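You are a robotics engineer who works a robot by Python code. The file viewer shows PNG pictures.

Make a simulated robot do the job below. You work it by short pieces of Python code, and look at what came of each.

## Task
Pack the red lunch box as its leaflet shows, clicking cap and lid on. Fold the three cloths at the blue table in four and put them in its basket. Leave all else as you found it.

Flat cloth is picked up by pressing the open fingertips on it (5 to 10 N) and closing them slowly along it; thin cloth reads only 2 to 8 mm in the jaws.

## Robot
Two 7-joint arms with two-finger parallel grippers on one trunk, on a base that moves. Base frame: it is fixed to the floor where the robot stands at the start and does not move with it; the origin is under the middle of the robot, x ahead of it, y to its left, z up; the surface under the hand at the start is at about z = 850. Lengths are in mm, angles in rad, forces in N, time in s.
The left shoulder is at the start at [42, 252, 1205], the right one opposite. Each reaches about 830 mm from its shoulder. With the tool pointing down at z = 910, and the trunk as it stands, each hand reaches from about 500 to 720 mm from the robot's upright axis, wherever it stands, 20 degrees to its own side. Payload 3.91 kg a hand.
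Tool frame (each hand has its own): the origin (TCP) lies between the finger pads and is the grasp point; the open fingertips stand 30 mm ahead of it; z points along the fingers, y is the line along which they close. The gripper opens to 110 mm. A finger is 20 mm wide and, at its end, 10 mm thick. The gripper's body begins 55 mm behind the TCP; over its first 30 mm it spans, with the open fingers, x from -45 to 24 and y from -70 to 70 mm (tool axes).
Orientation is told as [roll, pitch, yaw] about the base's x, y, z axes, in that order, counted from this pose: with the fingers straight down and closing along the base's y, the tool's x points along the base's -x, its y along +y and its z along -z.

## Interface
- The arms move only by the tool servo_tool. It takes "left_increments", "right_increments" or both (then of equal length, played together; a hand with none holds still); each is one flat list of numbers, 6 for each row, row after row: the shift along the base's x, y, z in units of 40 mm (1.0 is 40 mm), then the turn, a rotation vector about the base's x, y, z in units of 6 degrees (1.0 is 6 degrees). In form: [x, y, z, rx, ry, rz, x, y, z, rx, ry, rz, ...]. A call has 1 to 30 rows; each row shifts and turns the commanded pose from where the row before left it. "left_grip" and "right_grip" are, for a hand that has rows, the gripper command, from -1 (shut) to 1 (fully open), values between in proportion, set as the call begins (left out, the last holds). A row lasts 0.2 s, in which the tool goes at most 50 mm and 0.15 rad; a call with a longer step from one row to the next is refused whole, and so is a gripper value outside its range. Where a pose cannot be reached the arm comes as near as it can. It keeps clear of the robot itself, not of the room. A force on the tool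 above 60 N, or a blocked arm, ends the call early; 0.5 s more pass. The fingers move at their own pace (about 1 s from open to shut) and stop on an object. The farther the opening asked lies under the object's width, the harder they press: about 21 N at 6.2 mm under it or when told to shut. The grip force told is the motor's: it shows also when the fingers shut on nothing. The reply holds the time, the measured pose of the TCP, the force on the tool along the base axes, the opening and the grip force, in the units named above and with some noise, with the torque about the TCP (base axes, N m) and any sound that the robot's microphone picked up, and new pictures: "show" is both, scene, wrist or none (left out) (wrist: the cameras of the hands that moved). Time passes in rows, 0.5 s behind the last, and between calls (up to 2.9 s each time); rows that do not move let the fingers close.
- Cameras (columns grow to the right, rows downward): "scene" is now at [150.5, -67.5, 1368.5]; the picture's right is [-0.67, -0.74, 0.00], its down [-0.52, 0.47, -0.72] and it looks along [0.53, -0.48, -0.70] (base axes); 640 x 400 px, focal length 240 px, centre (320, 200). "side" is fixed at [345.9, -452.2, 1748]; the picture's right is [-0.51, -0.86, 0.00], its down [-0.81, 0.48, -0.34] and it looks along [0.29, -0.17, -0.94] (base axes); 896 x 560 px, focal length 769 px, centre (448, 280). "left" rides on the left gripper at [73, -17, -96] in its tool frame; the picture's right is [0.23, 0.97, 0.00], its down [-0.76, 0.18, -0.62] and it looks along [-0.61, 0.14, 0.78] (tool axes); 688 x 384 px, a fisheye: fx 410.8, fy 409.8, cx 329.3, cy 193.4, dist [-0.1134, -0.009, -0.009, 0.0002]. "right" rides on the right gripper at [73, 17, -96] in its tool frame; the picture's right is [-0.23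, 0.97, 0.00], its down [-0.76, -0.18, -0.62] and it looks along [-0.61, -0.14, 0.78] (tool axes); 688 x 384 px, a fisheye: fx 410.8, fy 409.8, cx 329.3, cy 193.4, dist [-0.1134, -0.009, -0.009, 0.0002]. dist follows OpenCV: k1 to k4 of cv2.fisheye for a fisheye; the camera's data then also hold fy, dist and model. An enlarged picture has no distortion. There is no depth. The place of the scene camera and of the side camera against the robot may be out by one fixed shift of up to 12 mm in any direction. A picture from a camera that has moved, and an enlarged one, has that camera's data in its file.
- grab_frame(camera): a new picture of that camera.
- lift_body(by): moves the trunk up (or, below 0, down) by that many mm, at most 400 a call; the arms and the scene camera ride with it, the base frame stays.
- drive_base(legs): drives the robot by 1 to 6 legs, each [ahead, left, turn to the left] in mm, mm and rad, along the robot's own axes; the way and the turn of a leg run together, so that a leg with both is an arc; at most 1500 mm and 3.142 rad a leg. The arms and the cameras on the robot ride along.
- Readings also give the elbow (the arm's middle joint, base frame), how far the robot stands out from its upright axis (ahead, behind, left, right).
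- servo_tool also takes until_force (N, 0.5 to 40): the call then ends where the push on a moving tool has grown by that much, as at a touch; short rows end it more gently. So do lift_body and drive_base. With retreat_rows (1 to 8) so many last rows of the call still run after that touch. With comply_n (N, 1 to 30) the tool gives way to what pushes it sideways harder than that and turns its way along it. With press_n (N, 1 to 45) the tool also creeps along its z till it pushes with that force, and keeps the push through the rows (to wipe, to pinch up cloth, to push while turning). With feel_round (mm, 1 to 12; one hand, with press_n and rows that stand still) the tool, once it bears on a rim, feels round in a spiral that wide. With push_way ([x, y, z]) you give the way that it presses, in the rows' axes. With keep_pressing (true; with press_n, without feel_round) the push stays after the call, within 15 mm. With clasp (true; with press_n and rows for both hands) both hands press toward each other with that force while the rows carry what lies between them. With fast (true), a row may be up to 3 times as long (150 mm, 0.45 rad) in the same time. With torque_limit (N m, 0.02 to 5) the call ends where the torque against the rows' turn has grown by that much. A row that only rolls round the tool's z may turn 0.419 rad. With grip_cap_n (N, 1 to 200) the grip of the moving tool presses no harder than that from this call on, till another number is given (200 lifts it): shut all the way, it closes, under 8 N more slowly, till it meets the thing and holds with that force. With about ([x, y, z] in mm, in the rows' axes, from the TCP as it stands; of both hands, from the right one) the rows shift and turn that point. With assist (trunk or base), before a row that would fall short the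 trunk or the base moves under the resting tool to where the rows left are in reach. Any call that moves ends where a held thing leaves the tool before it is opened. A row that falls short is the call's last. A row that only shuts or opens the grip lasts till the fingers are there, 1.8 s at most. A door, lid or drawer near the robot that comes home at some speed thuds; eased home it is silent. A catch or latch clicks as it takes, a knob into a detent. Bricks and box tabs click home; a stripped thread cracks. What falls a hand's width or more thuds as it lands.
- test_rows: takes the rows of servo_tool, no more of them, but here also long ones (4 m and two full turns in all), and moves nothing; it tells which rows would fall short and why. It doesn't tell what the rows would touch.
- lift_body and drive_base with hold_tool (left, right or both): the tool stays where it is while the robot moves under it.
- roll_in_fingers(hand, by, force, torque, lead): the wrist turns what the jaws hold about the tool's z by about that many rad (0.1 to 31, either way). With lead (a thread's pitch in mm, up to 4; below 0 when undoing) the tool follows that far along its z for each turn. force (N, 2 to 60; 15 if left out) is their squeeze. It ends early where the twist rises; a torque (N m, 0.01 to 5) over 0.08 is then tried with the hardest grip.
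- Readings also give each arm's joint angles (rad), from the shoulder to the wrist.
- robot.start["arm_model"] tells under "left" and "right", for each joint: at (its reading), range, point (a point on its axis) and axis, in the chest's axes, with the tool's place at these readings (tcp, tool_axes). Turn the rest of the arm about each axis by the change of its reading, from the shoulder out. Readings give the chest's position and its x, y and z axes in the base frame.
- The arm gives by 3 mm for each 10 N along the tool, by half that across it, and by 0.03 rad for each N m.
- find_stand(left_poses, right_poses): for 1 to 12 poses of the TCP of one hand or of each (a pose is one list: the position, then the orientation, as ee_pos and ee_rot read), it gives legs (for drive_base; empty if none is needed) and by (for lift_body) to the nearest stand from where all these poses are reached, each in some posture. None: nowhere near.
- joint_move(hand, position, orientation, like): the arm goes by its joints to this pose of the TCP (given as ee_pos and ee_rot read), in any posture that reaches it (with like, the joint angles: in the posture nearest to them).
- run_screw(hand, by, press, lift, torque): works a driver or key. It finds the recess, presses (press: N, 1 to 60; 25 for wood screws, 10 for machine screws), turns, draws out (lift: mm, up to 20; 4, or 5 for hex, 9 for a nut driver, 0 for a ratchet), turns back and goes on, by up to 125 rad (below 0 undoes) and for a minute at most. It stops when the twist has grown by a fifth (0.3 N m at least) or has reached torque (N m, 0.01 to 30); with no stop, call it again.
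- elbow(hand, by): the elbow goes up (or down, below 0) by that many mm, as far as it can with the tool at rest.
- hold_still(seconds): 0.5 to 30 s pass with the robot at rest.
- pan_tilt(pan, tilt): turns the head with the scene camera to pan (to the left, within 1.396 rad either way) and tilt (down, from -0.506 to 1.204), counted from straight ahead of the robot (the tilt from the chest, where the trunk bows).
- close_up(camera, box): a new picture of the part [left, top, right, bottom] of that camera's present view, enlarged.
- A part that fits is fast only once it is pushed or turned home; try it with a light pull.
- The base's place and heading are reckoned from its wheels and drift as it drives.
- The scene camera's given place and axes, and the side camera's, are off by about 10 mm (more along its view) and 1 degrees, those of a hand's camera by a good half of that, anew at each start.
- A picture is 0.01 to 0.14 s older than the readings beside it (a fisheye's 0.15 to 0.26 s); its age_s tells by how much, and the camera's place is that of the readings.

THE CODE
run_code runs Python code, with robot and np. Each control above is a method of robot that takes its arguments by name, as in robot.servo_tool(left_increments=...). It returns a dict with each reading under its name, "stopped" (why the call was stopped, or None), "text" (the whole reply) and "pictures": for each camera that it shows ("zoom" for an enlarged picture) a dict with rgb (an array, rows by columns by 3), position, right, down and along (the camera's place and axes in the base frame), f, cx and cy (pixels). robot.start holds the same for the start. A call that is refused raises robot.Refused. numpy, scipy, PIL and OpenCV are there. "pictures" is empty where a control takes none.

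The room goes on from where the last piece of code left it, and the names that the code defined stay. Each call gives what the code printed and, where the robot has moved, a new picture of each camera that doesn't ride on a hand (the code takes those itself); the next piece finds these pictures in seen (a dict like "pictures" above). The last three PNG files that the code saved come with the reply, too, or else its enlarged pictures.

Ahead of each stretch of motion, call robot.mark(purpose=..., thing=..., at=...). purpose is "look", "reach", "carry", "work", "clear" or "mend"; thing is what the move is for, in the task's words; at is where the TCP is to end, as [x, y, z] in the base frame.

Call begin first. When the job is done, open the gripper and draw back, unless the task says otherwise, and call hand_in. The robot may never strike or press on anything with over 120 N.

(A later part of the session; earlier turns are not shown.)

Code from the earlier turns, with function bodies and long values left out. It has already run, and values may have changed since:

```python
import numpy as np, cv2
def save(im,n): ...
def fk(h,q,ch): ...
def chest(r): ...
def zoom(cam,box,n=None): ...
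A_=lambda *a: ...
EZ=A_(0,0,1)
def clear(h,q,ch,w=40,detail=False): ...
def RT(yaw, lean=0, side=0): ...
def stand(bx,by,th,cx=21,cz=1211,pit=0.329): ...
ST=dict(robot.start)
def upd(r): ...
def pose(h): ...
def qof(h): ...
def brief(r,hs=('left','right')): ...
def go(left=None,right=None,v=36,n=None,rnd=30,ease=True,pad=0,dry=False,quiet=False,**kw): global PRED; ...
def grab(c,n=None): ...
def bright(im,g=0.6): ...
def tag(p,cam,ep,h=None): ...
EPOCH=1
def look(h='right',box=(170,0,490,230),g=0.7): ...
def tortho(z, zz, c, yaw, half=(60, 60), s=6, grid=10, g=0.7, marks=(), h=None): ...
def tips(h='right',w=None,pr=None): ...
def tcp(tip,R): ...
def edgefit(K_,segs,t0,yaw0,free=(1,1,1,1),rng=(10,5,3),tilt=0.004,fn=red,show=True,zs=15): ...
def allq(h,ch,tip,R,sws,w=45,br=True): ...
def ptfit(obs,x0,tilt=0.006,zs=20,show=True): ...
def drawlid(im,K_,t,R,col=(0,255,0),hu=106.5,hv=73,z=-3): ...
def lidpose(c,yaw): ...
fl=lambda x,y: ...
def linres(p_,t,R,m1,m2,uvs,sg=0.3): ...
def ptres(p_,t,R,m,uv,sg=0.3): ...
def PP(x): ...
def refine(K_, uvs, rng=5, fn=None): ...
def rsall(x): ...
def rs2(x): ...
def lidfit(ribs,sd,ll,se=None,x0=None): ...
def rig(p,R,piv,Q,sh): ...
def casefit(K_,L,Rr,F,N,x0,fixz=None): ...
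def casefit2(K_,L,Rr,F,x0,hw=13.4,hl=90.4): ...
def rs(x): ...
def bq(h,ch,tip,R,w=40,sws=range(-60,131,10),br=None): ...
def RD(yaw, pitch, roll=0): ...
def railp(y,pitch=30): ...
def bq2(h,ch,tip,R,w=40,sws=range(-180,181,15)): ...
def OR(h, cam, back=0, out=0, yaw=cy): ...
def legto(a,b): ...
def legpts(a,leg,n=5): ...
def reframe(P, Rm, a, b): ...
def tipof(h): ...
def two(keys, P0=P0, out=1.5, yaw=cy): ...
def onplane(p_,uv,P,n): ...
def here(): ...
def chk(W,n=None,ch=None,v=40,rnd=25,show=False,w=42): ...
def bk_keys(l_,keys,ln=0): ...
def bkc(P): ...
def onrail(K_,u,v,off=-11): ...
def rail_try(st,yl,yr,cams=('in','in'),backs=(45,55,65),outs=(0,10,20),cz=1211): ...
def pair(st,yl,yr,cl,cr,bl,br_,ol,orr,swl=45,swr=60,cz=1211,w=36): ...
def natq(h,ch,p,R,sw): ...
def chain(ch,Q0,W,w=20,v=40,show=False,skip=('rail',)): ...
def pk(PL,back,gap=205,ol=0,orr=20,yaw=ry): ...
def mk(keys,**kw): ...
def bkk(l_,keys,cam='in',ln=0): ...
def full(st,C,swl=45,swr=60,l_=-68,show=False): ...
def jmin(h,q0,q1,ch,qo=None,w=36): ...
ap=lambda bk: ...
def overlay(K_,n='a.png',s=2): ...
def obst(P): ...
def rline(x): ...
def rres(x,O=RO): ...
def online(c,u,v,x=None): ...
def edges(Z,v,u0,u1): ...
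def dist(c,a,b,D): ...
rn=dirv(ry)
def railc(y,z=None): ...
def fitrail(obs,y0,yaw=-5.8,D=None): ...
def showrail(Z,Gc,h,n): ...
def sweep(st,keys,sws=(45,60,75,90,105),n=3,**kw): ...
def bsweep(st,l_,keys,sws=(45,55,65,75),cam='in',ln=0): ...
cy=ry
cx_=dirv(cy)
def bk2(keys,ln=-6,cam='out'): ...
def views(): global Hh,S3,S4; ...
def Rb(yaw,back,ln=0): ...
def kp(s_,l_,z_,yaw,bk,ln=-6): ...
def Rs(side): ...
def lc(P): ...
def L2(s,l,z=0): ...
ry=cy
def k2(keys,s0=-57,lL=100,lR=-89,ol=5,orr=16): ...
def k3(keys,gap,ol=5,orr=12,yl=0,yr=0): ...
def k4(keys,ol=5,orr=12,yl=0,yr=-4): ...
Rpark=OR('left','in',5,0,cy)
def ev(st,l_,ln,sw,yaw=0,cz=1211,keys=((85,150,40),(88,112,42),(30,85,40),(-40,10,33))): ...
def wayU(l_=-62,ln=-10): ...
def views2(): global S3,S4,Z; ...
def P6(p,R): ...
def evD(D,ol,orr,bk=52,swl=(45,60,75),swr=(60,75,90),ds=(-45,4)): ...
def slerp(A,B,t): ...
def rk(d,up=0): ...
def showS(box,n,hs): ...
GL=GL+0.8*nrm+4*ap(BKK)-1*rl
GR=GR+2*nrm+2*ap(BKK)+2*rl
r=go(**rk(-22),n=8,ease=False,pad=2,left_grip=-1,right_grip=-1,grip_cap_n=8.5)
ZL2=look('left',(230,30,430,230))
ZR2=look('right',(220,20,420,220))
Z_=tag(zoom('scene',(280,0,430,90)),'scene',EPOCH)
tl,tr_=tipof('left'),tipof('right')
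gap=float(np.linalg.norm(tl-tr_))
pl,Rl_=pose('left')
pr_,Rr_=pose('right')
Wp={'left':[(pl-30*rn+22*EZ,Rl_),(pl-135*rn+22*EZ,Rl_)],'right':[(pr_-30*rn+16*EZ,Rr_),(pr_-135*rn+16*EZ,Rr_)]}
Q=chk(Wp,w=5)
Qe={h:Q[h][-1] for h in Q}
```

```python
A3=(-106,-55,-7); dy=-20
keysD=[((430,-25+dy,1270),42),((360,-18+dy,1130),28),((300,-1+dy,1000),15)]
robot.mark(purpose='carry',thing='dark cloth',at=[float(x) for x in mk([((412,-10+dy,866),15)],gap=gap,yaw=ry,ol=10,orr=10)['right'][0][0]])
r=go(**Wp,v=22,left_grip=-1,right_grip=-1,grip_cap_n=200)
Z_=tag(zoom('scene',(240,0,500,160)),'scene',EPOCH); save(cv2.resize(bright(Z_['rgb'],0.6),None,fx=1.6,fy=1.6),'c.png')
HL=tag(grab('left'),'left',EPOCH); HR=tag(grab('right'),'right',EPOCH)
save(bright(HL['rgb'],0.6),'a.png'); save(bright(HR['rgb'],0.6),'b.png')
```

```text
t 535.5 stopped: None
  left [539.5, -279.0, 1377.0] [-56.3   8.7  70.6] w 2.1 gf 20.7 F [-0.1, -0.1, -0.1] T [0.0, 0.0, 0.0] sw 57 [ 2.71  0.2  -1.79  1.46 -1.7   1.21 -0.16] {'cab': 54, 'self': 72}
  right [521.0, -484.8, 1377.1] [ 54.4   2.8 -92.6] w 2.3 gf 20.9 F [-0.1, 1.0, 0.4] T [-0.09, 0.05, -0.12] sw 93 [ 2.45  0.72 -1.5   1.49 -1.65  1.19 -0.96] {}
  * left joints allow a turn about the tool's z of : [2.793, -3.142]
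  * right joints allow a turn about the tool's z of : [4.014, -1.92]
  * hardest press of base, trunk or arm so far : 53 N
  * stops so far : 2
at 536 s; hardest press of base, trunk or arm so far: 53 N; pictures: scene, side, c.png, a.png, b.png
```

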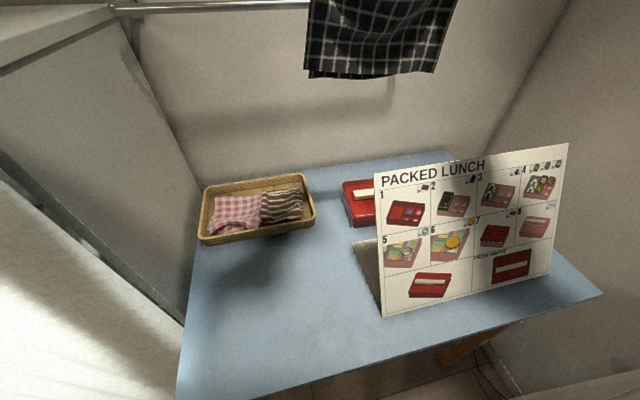

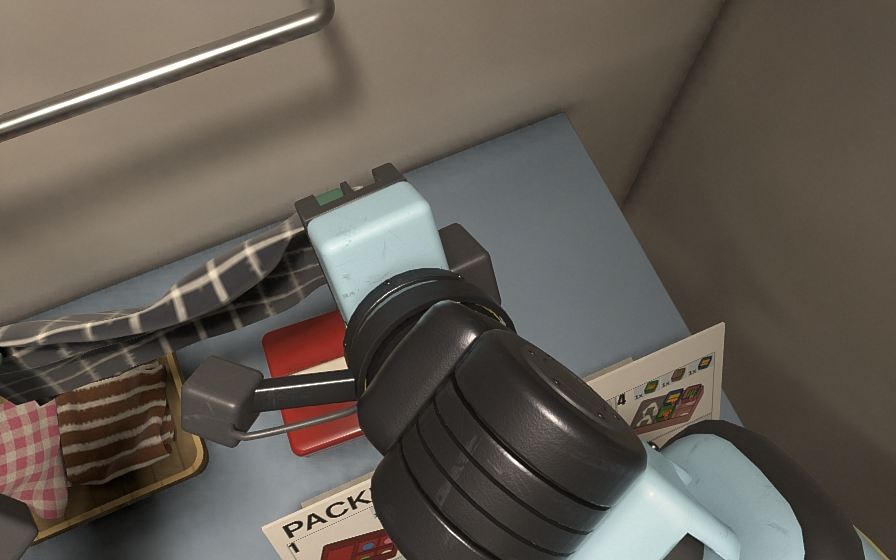

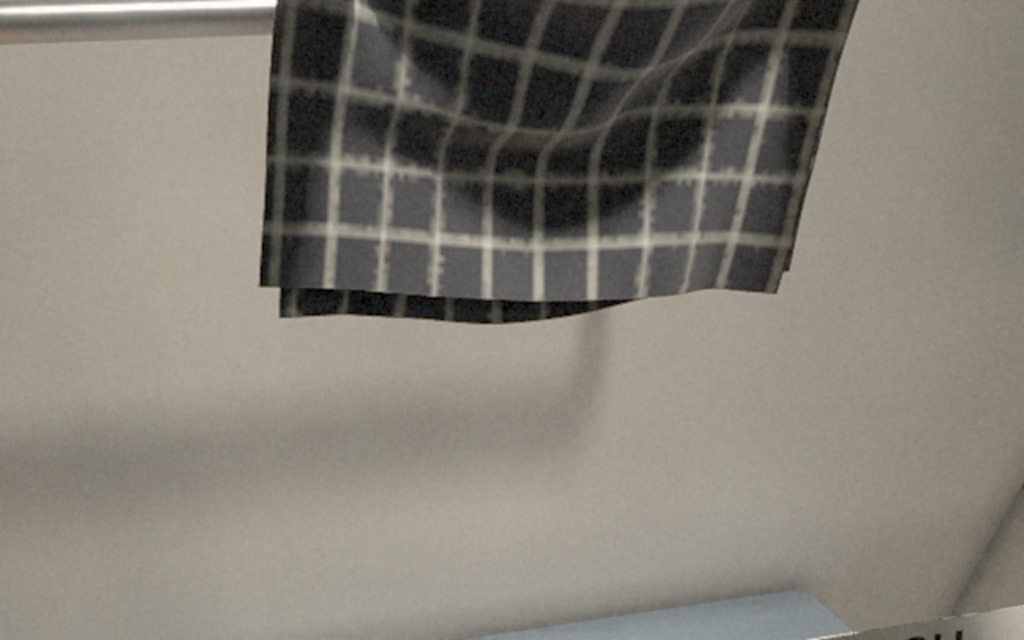

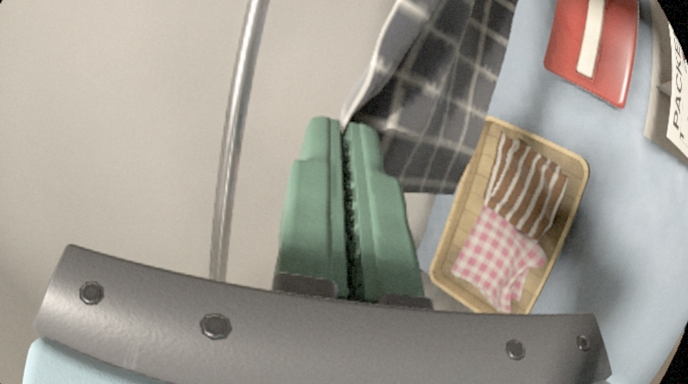

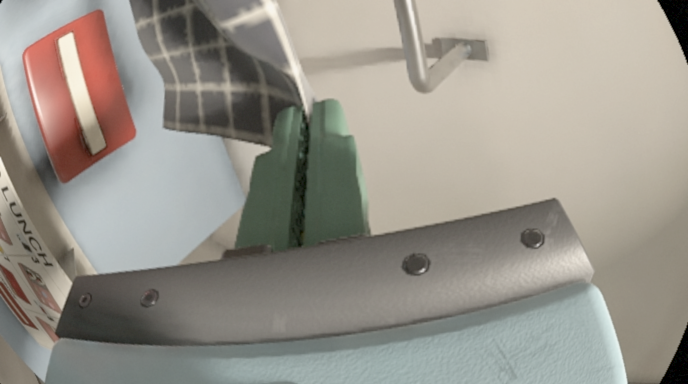

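```python
leg=legto(here(),A3)
for st in legpts(here(),leg,4):
    c_=stand(*st); print('  ',np.round(st),clear('right',qof('right'),c_,5,True),clear('left',qof('left'),c_,5,True))
r=upd(robot.drive_base(legs=[leg])); brief(r); print(here())
gap=198.5
Wd=mk(keysD,gap=gap,yaw=ry,ol=11,orr=9)
Q=chk(Wd,w=5)
keysL=[((303,-1+dy,972),15),((335,-4+dy,945),15),((390,-9+dy,892),15),((414,-11+dy,867),15)]
chain(chest(ST),{h:Q[h][-1] for h in Q},mk(keysL,gap=gap,yaw=ry,ol=11,orr=9),w=20)
K=tag(grab('scene'),'scene',EPOCH); overlay(K,'a.png')
```

```text
[-21. -80. -16.] {} {'cab': 77, 'self': 72}
   [-49. -70. -13.] {} {'self': 72}
   [-77. -62. -10.] {} {'self': 72}
   [-106.  -55.   -7.] {} {'self': 72}
t 539.2 stopped: None
  left [455.8, -128.6, 1376.2] [-56.3   8.7  82.6] w 2.1 gf 21.2 F [-0.2, -0.4, 0.0] T [0.04, 0.01, 0.04] sw 57 [ 2.71  0.2  -1.79  1.46 -1.7   1.21 -0.16] {'self': 72}
  right [480.0, -333.8, 1376.4] [ 54.3   2.8 -80.6] w 2.3 gf 21.5 F [-0.3, 1.0, 0.5] T [-0.09, 0.05, -0.13] sw 93 [ 2.45  0.72 -1.5   1.49 -1.65  1.19 -0.96] {}
  * hardest press of base, trunk or arm so far : 53 N
  * stops so far : 2
(-105.9, -54.9, np.float64(-6.818197762056796))
left n 13 err 0 min {'self': 78, 'cab': 52} jm 0.25 end [ 2.33  0.59 -2.    2.27 -1.71  1.04  0.12] sw 67
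right n 13 err 0 min {} jm 0.21 end [ 2.12  0.74 -1.78  2.3  -1.76  1.25  0.01] sw 80
  arms 35
   left err 0 {'cab': 36, 'table': 79} jm 0.25 [ 2.02  0.46 -2.12  1.77 -1.82  0.82 -0.15] sw 66
   right err 0 {'leaf': 36} jm 0.22 [ 1.86  0.58 -1.9   1.8  -1.91  1.01 -0.26] sw 78
   arms 35
at 539 s; hardest press of base, trunk or arm so far: 53 N; pictures: scene, side, a.png
```

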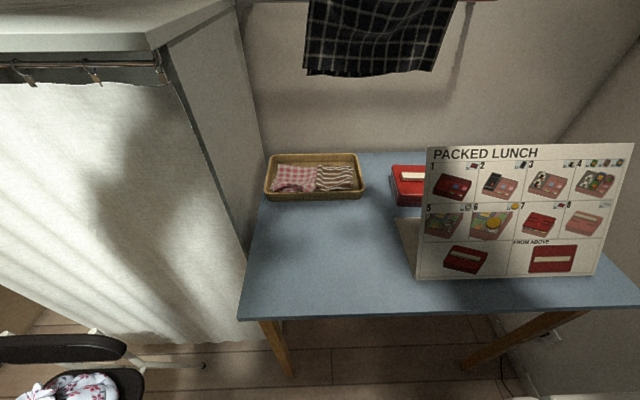

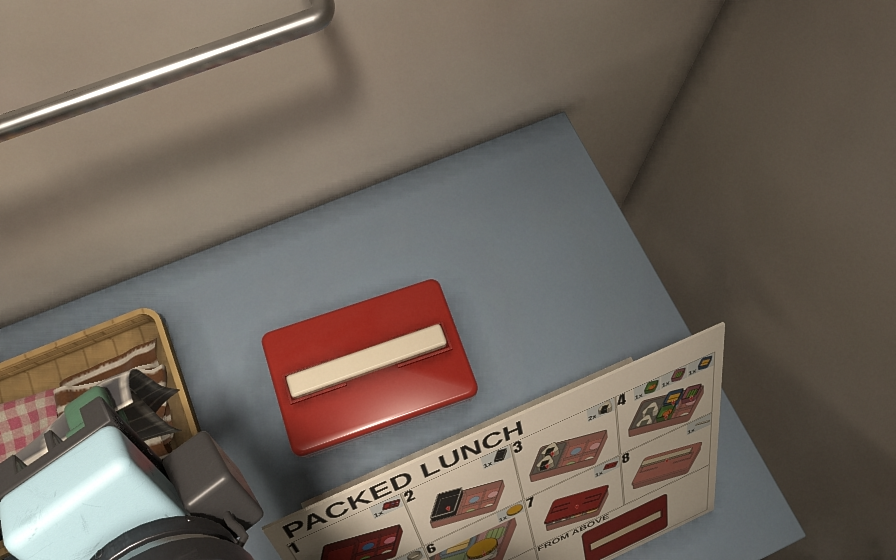

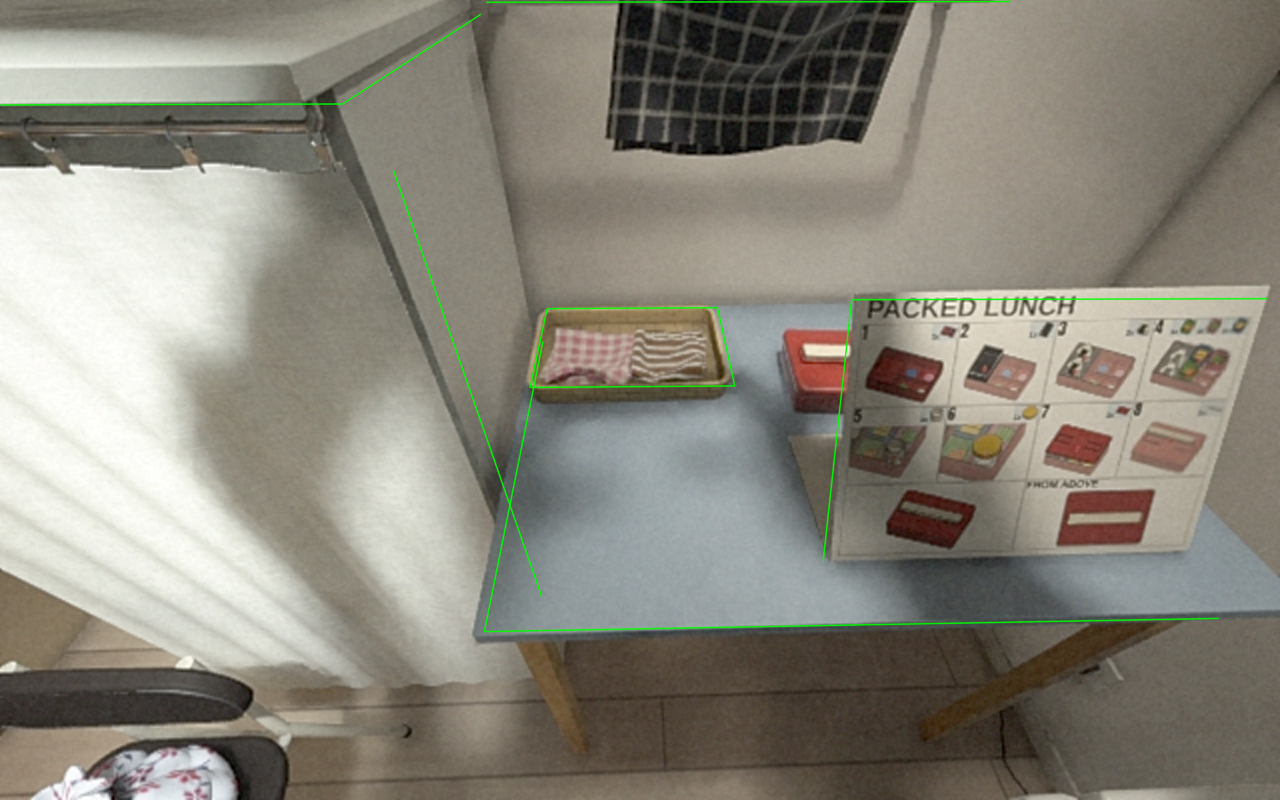

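```python
r=go(**Wd,v=38)
Z_=tag(zoom('scene',(230,200,450,340)),'scene',EPOCH); save(cv2.resize(bright(Z_['rgb'],0.5),None,fx=1.6,fy=1.6),'c.png')
HL=tag(grab('left'),'left',EPOCH); HR=tag(grab('right'),'right',EPOCH)
save(bright(HL['rgb'],0.5),'a.png'); save(bright(HR['rgb'],0.5),'b.png')
print(lc(tipof('left')),lc(tipof('right')))
```

```text
t 544.3 stopped: None
  left [291.7, -14.5, 1028.6] [-15.3  10.8  80.5] w 2.1 gf 21.1 F [0.1, -0.2, -0.2] T [0.01, 0.0, -0.01] sw 68 [ 2.32  0.59 -1.98  2.27 -1.71  1.04  0.11] {}
  right [268.6, -221.9, 1029.0] [ 15.1   8.7 -94.1] w 2.1 gf 21.4 F [0.1, 0.3, 0.4] T [-0.06, 0.01, -0.02] sw 81 [ 2.12  0.74 -1.77  2.3  -1.76  1.26  0.  ] {}
  * left joints allow a turn about the tool's z of : [3.142, -2.967]
  * right joints allow a turn about the tool's z of : [2.967, -2.967]
  * hardest press of base, trunk or arm so far : 53 N
  * stops so far : 2
[-62.  87. 144.] [ -61. -111.  144.]
at 545 s; hardest press of base, trunk or arm so far: 53 N; pictures: scene, side, c.png, a.png, b.png
```

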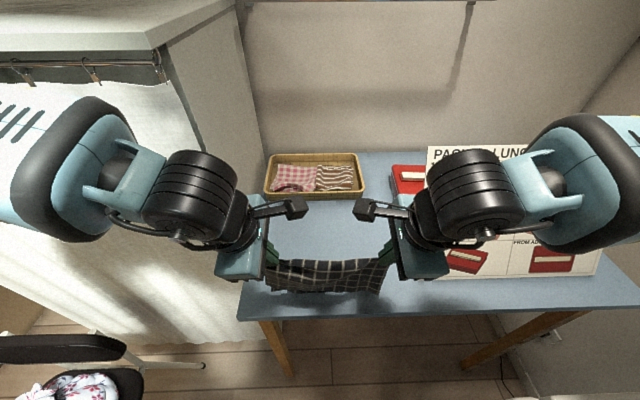

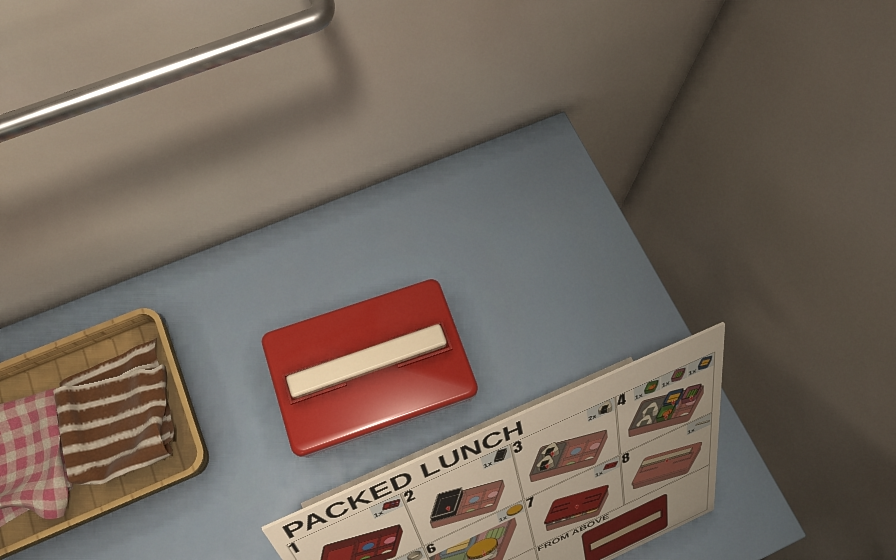

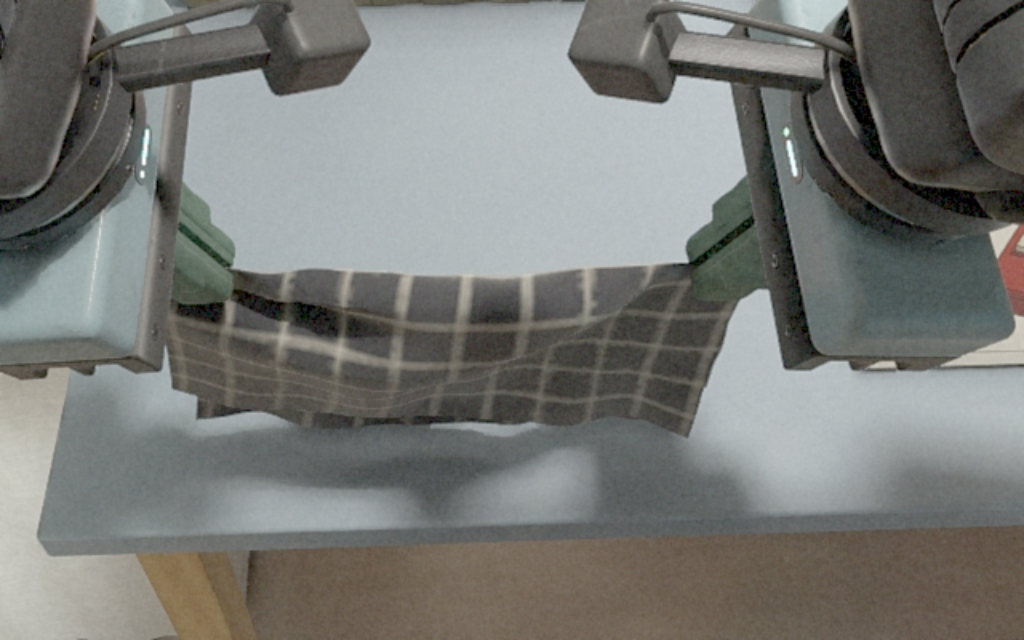

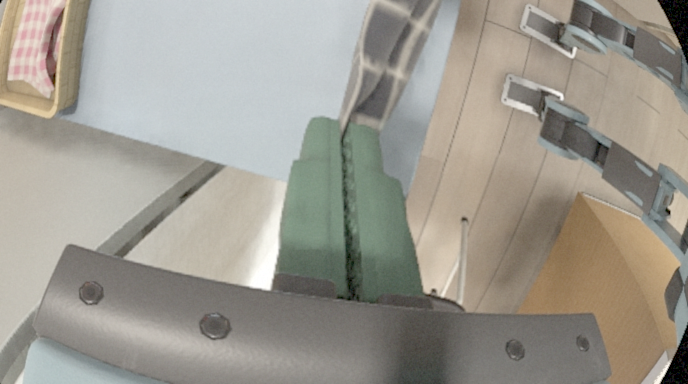

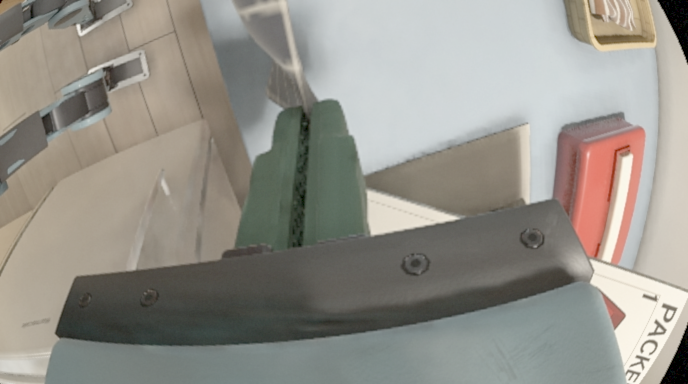

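```python
gap=200.5
keysL=[((303,0+dy,976),15),((338,-4+dy,950),15),((392,-9+dy,895),14),((420,-12+dy,866),12)]
Wl=mk(keysL,gap=gap,yaw=ry,ol=11,orr=9)
Q=chk(Wl,w=20)
robot.mark(purpose='work',thing='dark cloth',at=[float(x) for x in Wl['right'][-1][0]])
r=go(**Wl,v=20,rnd=15)
S3=tag(zoom('scene',(240,190,430,310)),'scene',EPOCH); save(tortho(S3,855,L2(0,0),cy,(110,170),3,20,0.5,marks=tips('right')+tips('left')),'c.png')
HL=tag(grab('left'),'left',EPOCH); HR=tag(grab('right'),'right',EPOCH)
save(cv2.resize(bright(HL['rgb'],0.5),None,fx=1.5,fy=1.5),'a.png'); save(cv2.resize(bright(HR['rgb'],0.5),None,fx=1.5,fy=1.5),'b.png')
print(lc(tipof('left')),lc(tipof('right')))
```

```text
left n 7 err 0 min {'cab': 30} jm 0.25 end [ 2.01  0.45 -2.09  1.71 -1.71  0.84 -0.26] sw 67
right n 7 err 0 min {'leaf': 34} jm 0.22 end [ 1.86  0.57 -1.88  1.73 -1.82  1.03 -0.34] sw 78
  arms 36
t 547.4 stopped: None
  left [415.0, -25.5, 893.8] [-12.5  10.8  81.3] w 2.1 gf 21.5 F [0.0, -0.2, 0.4] T [0.03, -0.01, -0.01] sw 67 [ 2.    0.45 -2.09  1.7  -1.72  0.84 -0.26] {'cab': 30}
  right [390.4, -235.1, 895.1] [ 12.6   8.8 -94.5] w 2.1 gf 20.9 F [0.1, 0.2, 1.6] T [-0.07, -0.01, -0.03] sw 78 [ 1.86  0.57 -1.89  1.73 -1.83  1.01 -0.34] {'leaf': 34}
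  * left joints allow a turn about the tool's z of : [2.618, -3.316]
  * right joints allow a turn about the tool's z of : [3.491, -2.618]
  * hardest press of base, trunk or arm so far : 53 N
  * stops so far : 2
[61. 91.  9.] [  60. -110.   10.]
at 547 s; hardest press of base, trunk or arm so far: 53 N; pictures: scene, side, c.png, a.png, b.png
```

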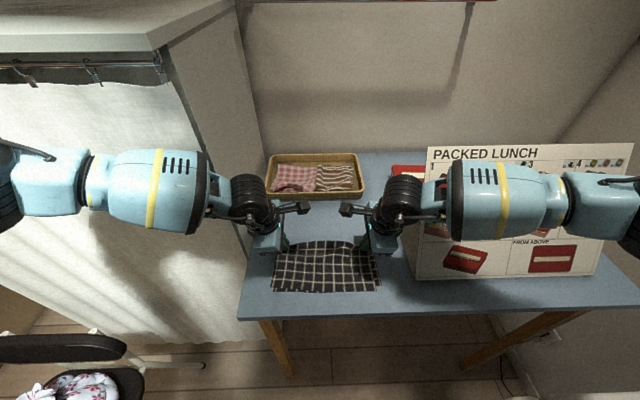

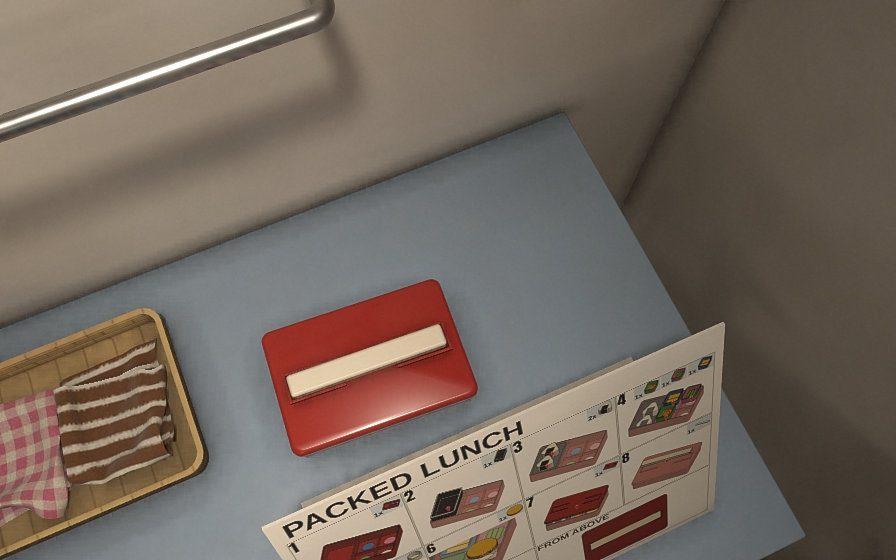

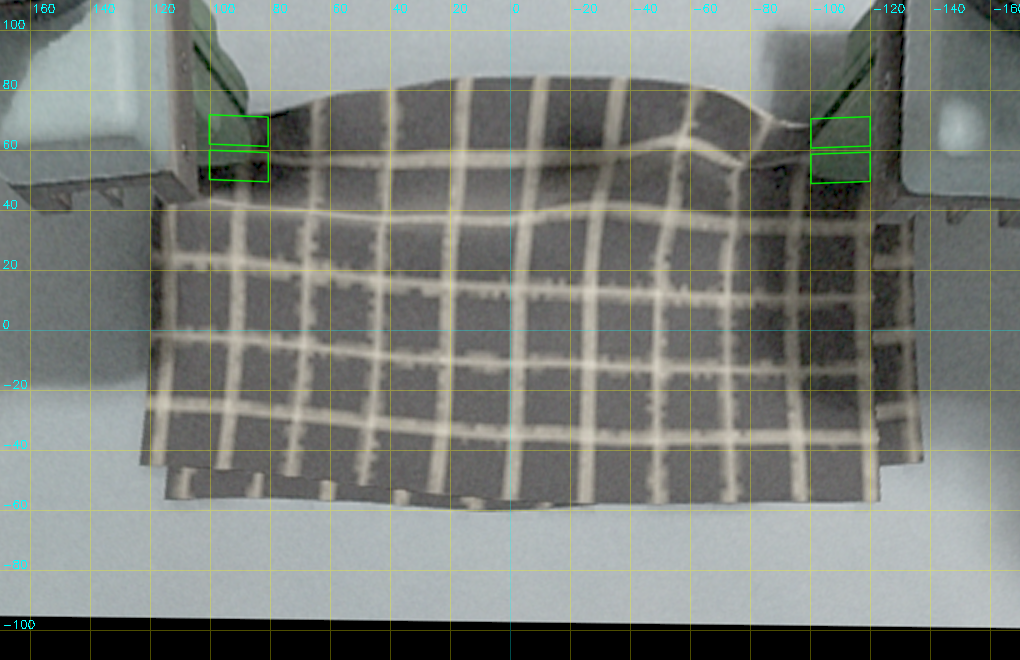

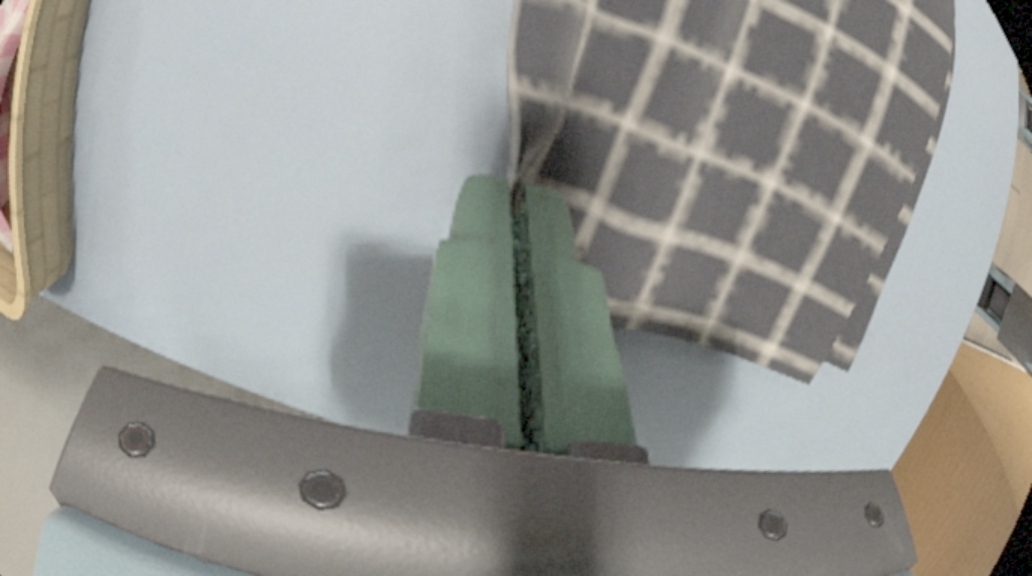

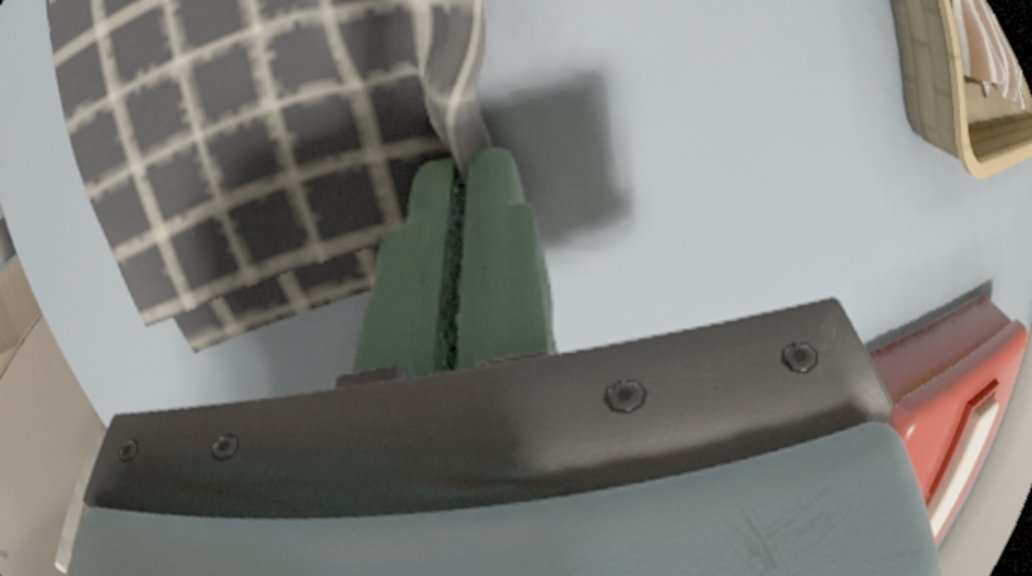

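```python
pl,Rl_=pose('left'); pr_,Rr_=pose('right')
robot.mark(purpose='clear',thing='dark cloth',at=[float(x) for x in pl+35*EZ])
r=upd(robot.servo_tool(left_increments=[0.]*6,right_increments=[0.]*6,left_grip=18/55-1,right_grip=18/55-1,grip_cap_n=200)); brief(r)
Rp=RT(180+cy)
W={'left':[(pl+3*cx_+38*EZ,Rl_),(pl+A_(-85,60,85),Rpark),(tcp((268,135,985),Rpark),Rpark)],
   'right':[(pr_+3*cx_+38*EZ,Rr_),(tcp(L2(25,-75,75),RT(225)),RT(225)),(tcp(L2(8,-5,48),Rp),Rp)]}
Q=chk(W,w=70,rnd=15)
S3=tag(zoom('scene',(240,190,430,310)),'scene',EPOCH); save(tortho(S3,855,L2(0,0),cy,(110,170),3,20,0.5),'c.png')
S3=tag(zoom('scene',(260,150,370,205)),'scene',EPOCH); save(cv2.resize(bright(S3['rgb'],0.6),None,fx=1.6,fy=1.6),'a.png')
```

```text
t 548.1 stopped: None
  left [414.7, -25.6, 894.8] [-12.1  10.9  81.4] w 18.2 gf 0.1 F [-0.4, -0.2, 0.4] T [0.02, -0.04, 0.01] sw 67 [ 2.    0.45 -2.09  1.7  -1.71  0.84 -0.27] {'cab': 30}
  right [390.2, -235.3, 894.8] [ 12.2   8.8 -94.6] w 18.2 gf 0.0 F [-0.1, 0.3, 0.3] T [-0.06, -0.01, -0.04] sw 78 [ 1.86  0.57 -1.89  1.73 -1.82  1.02 -0.34] {'leaf': 34}
  * left_mean force : [-0.2, -0.14, 0.38]
  * right_mean force : [-0.07, 0.35, 0.88]
  * left joints allow a turn about the tool's z of : [2.618, -3.316]
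  * right joints allow a turn about the tool's z of : [3.491, -2.618]
  * hardest press of base, trunk or arm so far : 53 N
  * stops so far : 2
left n 15 err 0 min {'cab': 28} jm 0.11 end [ 2.44  0.96 -2.17  2.4  -1.56  1.24 -0.2 ] sw 71
right n 15 err 0 min {'leaf': 34, 'self': 63} jm 0.62 end [ 1.91  0.21 -1.83  1.57 -1.56  1.32  1.35] sw 79
  arms 30
at 548 s; hardest press of base, trunk or arm so far: 53 N; pictures: scene, side, c.png, a.png
```

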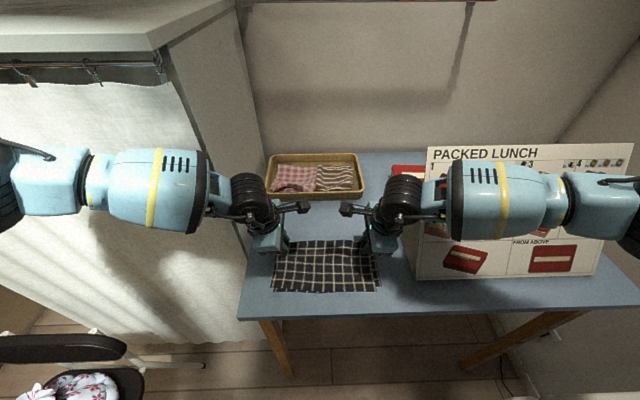

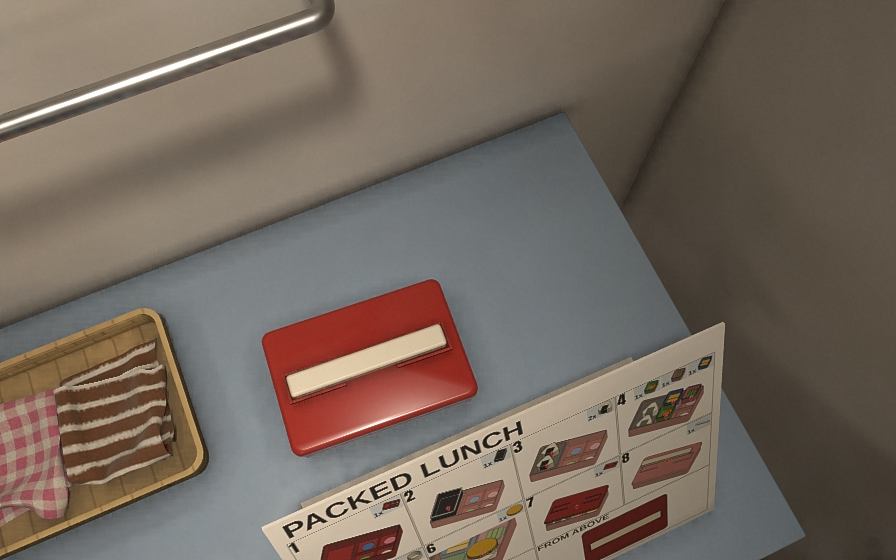

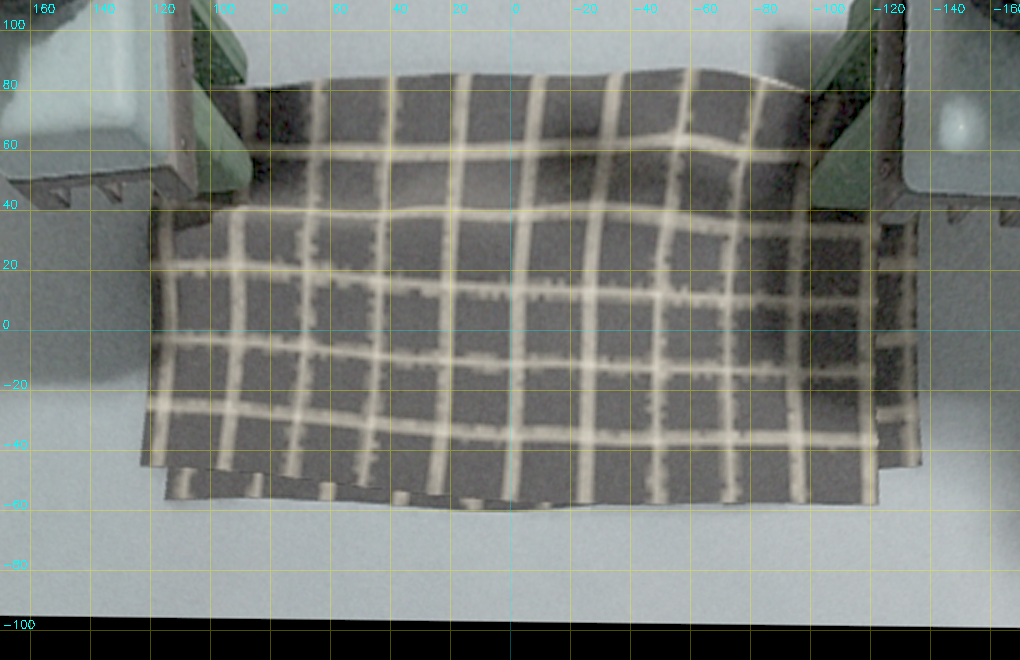

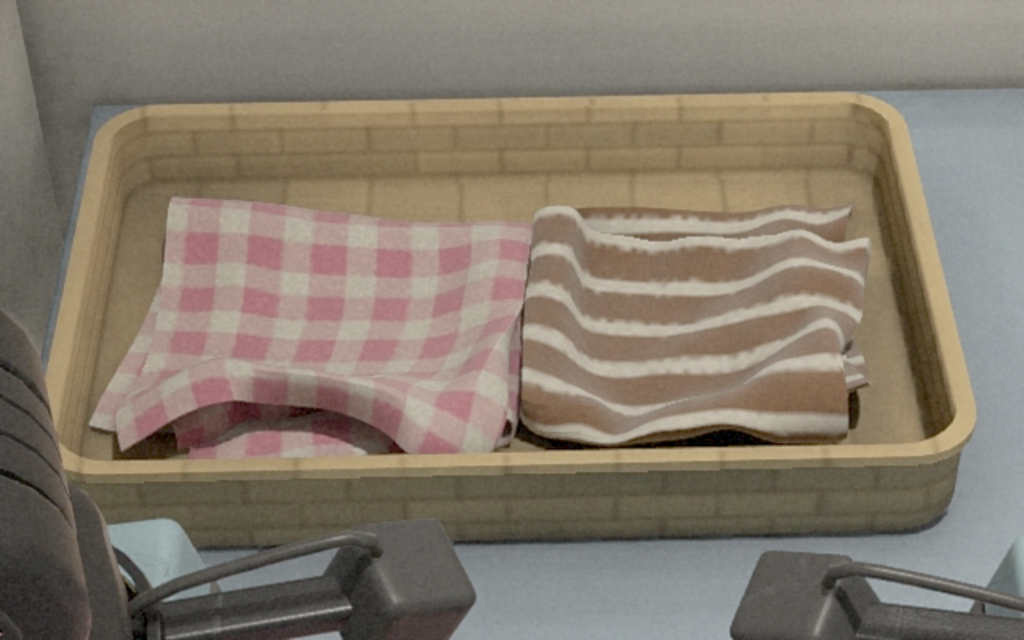

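```python
r=go(left=W['left'][:1],right=W['right'][:1],v=30,n=2,quiet=True)
robot.mark(purpose='reach',thing='dark cloth',at=[float(x) for x in tcp(L2(8,-5,0),Rp)])
W={h:w[1:] for h,w in W.items()}
Q=chk(W,w=70)
r=go(**W,right_grip=70/55-1)
HR=tag(grab('right'),'right',EPOCH)
save(tortho(HR,857,L2(0,0),cy,(110,170),3,20,0.5,marks=tips('right')),'b.png')
S3=tag(zoom('scene',(240,190,430,310)),'scene',EPOCH); save(tortho(S3,855,L2(0,0),cy,(110,170),3,20,0.5,marks=tips('right')),'c.png')
```

```text
left n 14 err 0 min {'cab': 28} jm 0.11 end [ 2.45  0.96 -2.18  2.4  -1.56  1.23 -0.2 ] sw 71
right n 14 err 0 min {'leaf': 38, 'self': 63} jm 0.62 end [ 1.91  0.22 -1.82  1.57 -1.56  1.32  1.35] sw 79
  arms 36
t 552.6 stopped: None
  left [265.9, 134.3, 1015.4] [-5.1  0.  83.3] w 18.2 gf 0.0 F [-0.3, -0.4, -0.1] T [0.05, -0.04, -0.01] sw 71 [ 2.44  0.96 -2.18  2.4  -1.56  1.23 -0.2 ] {}
  right [358.4, -120.6, 934.4] [1.000e-01 2.000e-01 1.735e+02] w 69.7 gf 0.0 F [-0.1, -0.1, 0.3] T [0.01, -0.01, 0.0] sw 79 [ 1.91  0.21 -1.83  1.56 -1.56  1.32  1.35] {'self': 62}
  * left joints allow a turn about the tool's z of : [2.793, -3.142]
  * right joints allow a turn about the tool's z of : [1.571, -4.189]
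  * hardest press of base, trunk or arm so far : 53 N
  * stops so far : 2
at 553 s; hardest press of base, trunk or arm so far: 53 N; pictures: scene, side, b.png, c.png
```

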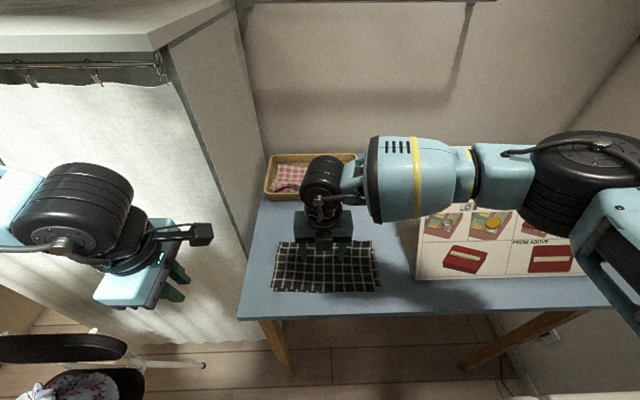

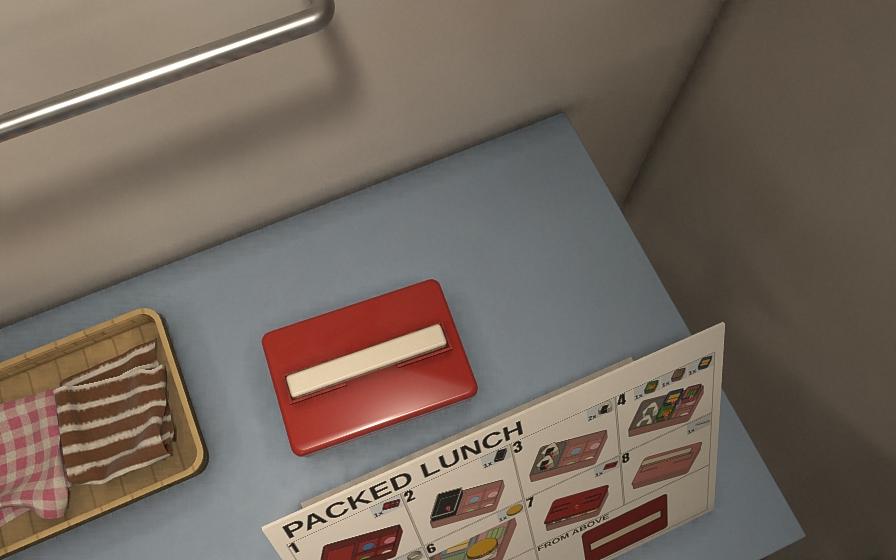

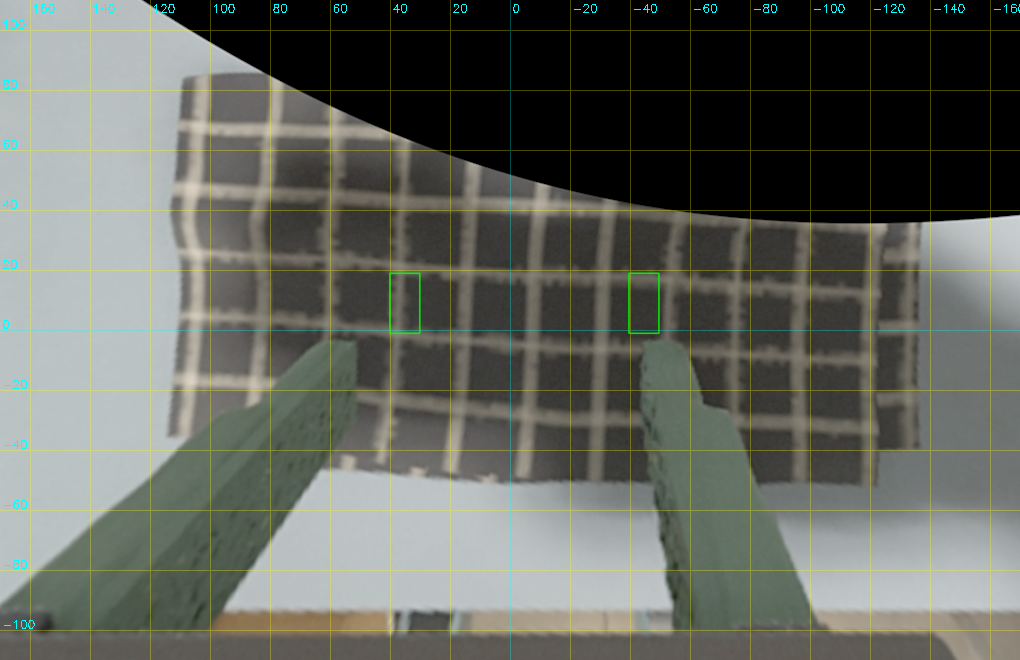

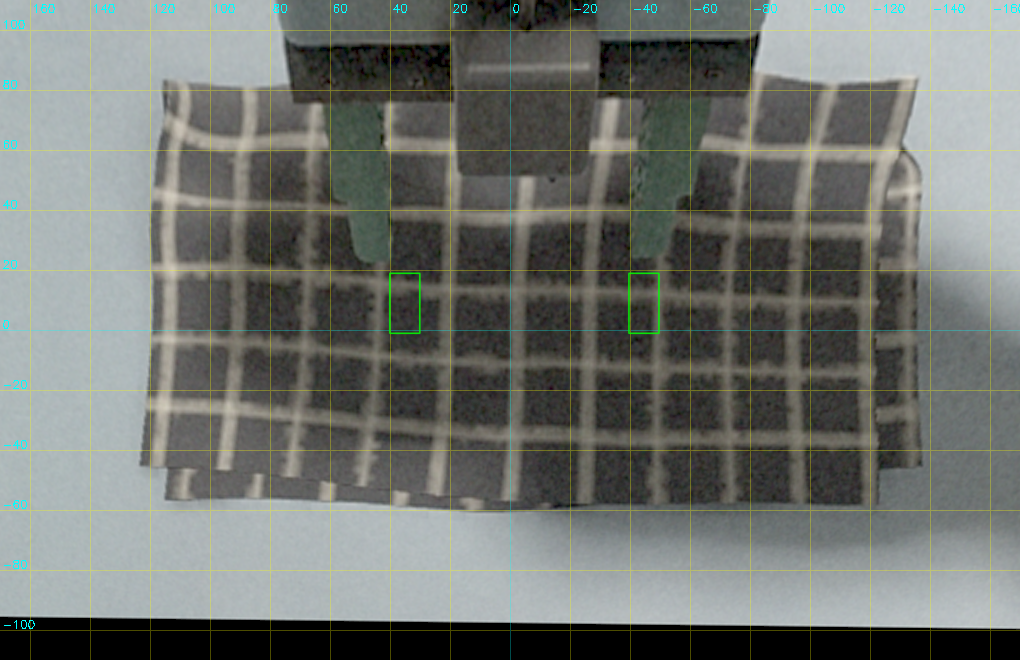

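```python
Rp=RT(180+cy-2.5); Pm=(16,-4)
r=go(right=[(tcp(L2(*Pm,4),Rp),Rp)],v=25)
robot.mark(purpose='work',thing='dark cloth',at=[float(x) for x in tcp(L2(*Pm,0),Rp)])
r=upd(robot.servo_tool(right_increments=[0.]*6*6,press_n=9)); brief(r,('right',))
r=upd(robot.servo_tool(right_increments=[0.]*6*8,right_grip=-1,grip_cap_n=7.5,press_n=9)); brief(r,('right',))
HR=tag(grab('right'),'right',EPOCH)
save(cv2.resize(bright(HR['rgb'],0.5),None,fx=1.5,fy=1.5),'b.png')
S3=tag(zoom('scene',(240,190,430,310)),'scene',EPOCH); save(tortho(S3,855,L2(0,0),cy,(110,170),3,20,0.5,marks=tips('right')),'c.png')
```

```text
t 553.8 stopped: None
  right [365.1, -121.1, 889.5] [ 1.000e-01 -4.000e-01  1.709e+02] w 69.7 gf 0.1 F [0.1, 0.1, 0.1] T [-0.01, 0.0, -0.01] sw 79 [ 1.83  0.18 -1.86  1.48 -1.6   1.26  1.35] {'self': 61}
  * right joints allow a turn about the tool's z of : [1.571, -4.363]
  * hardest press of base, trunk or arm so far : 53 N
  * stops so far : 2
t 555.2 stopped: None
  right [364.9, -120.8, 886.0] [  0.3  -0.2 170.9] w 69.7 gf 0.1 F [-0.6, -1.0, 7.3] T [-0.14, 0.0, -0.03] sw 79 [ 1.83  0.18 -1.87  1.47 -1.61  1.26  1.35] {'self': 60}
  * left_mean force : [-0.15, -0.28, -0.12]
  * right_mean force : [-0.79, -0.84, 7.32]
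  * right joints allow a turn about the tool's z of : [1.571, -4.363]
  * hardest press of base, trunk or arm so far : 53 N
  * stops so far : 2
t 561.8 stopped: None
  right [365.8, -121.1, 886.0] [ 1.00e-01 -2.00e-01  1.71e+02] w 3.0 gf 7.1 F [-0.9, -1.6, 8.8] T [-0.09, -0.02, -0.01] sw 79 [ 1.82  0.18 -1.86  1.47 -1.61  1.26  1.35] {'self': 61}
  * left_mean force : [-0.2, -0.14, -0.12]
  * right_mean force : [-0.76, -1.37, 8.8]
  * right joints allow a turn about the tool's z of : [1.571, -4.363]
  * hardest press of base, trunk or arm so far : 53 N
  * stops so far : 2
at 562 s; hardest press of base, trunk or arm so far: 53 N; pictures: scene, side, b.png, c.png
```

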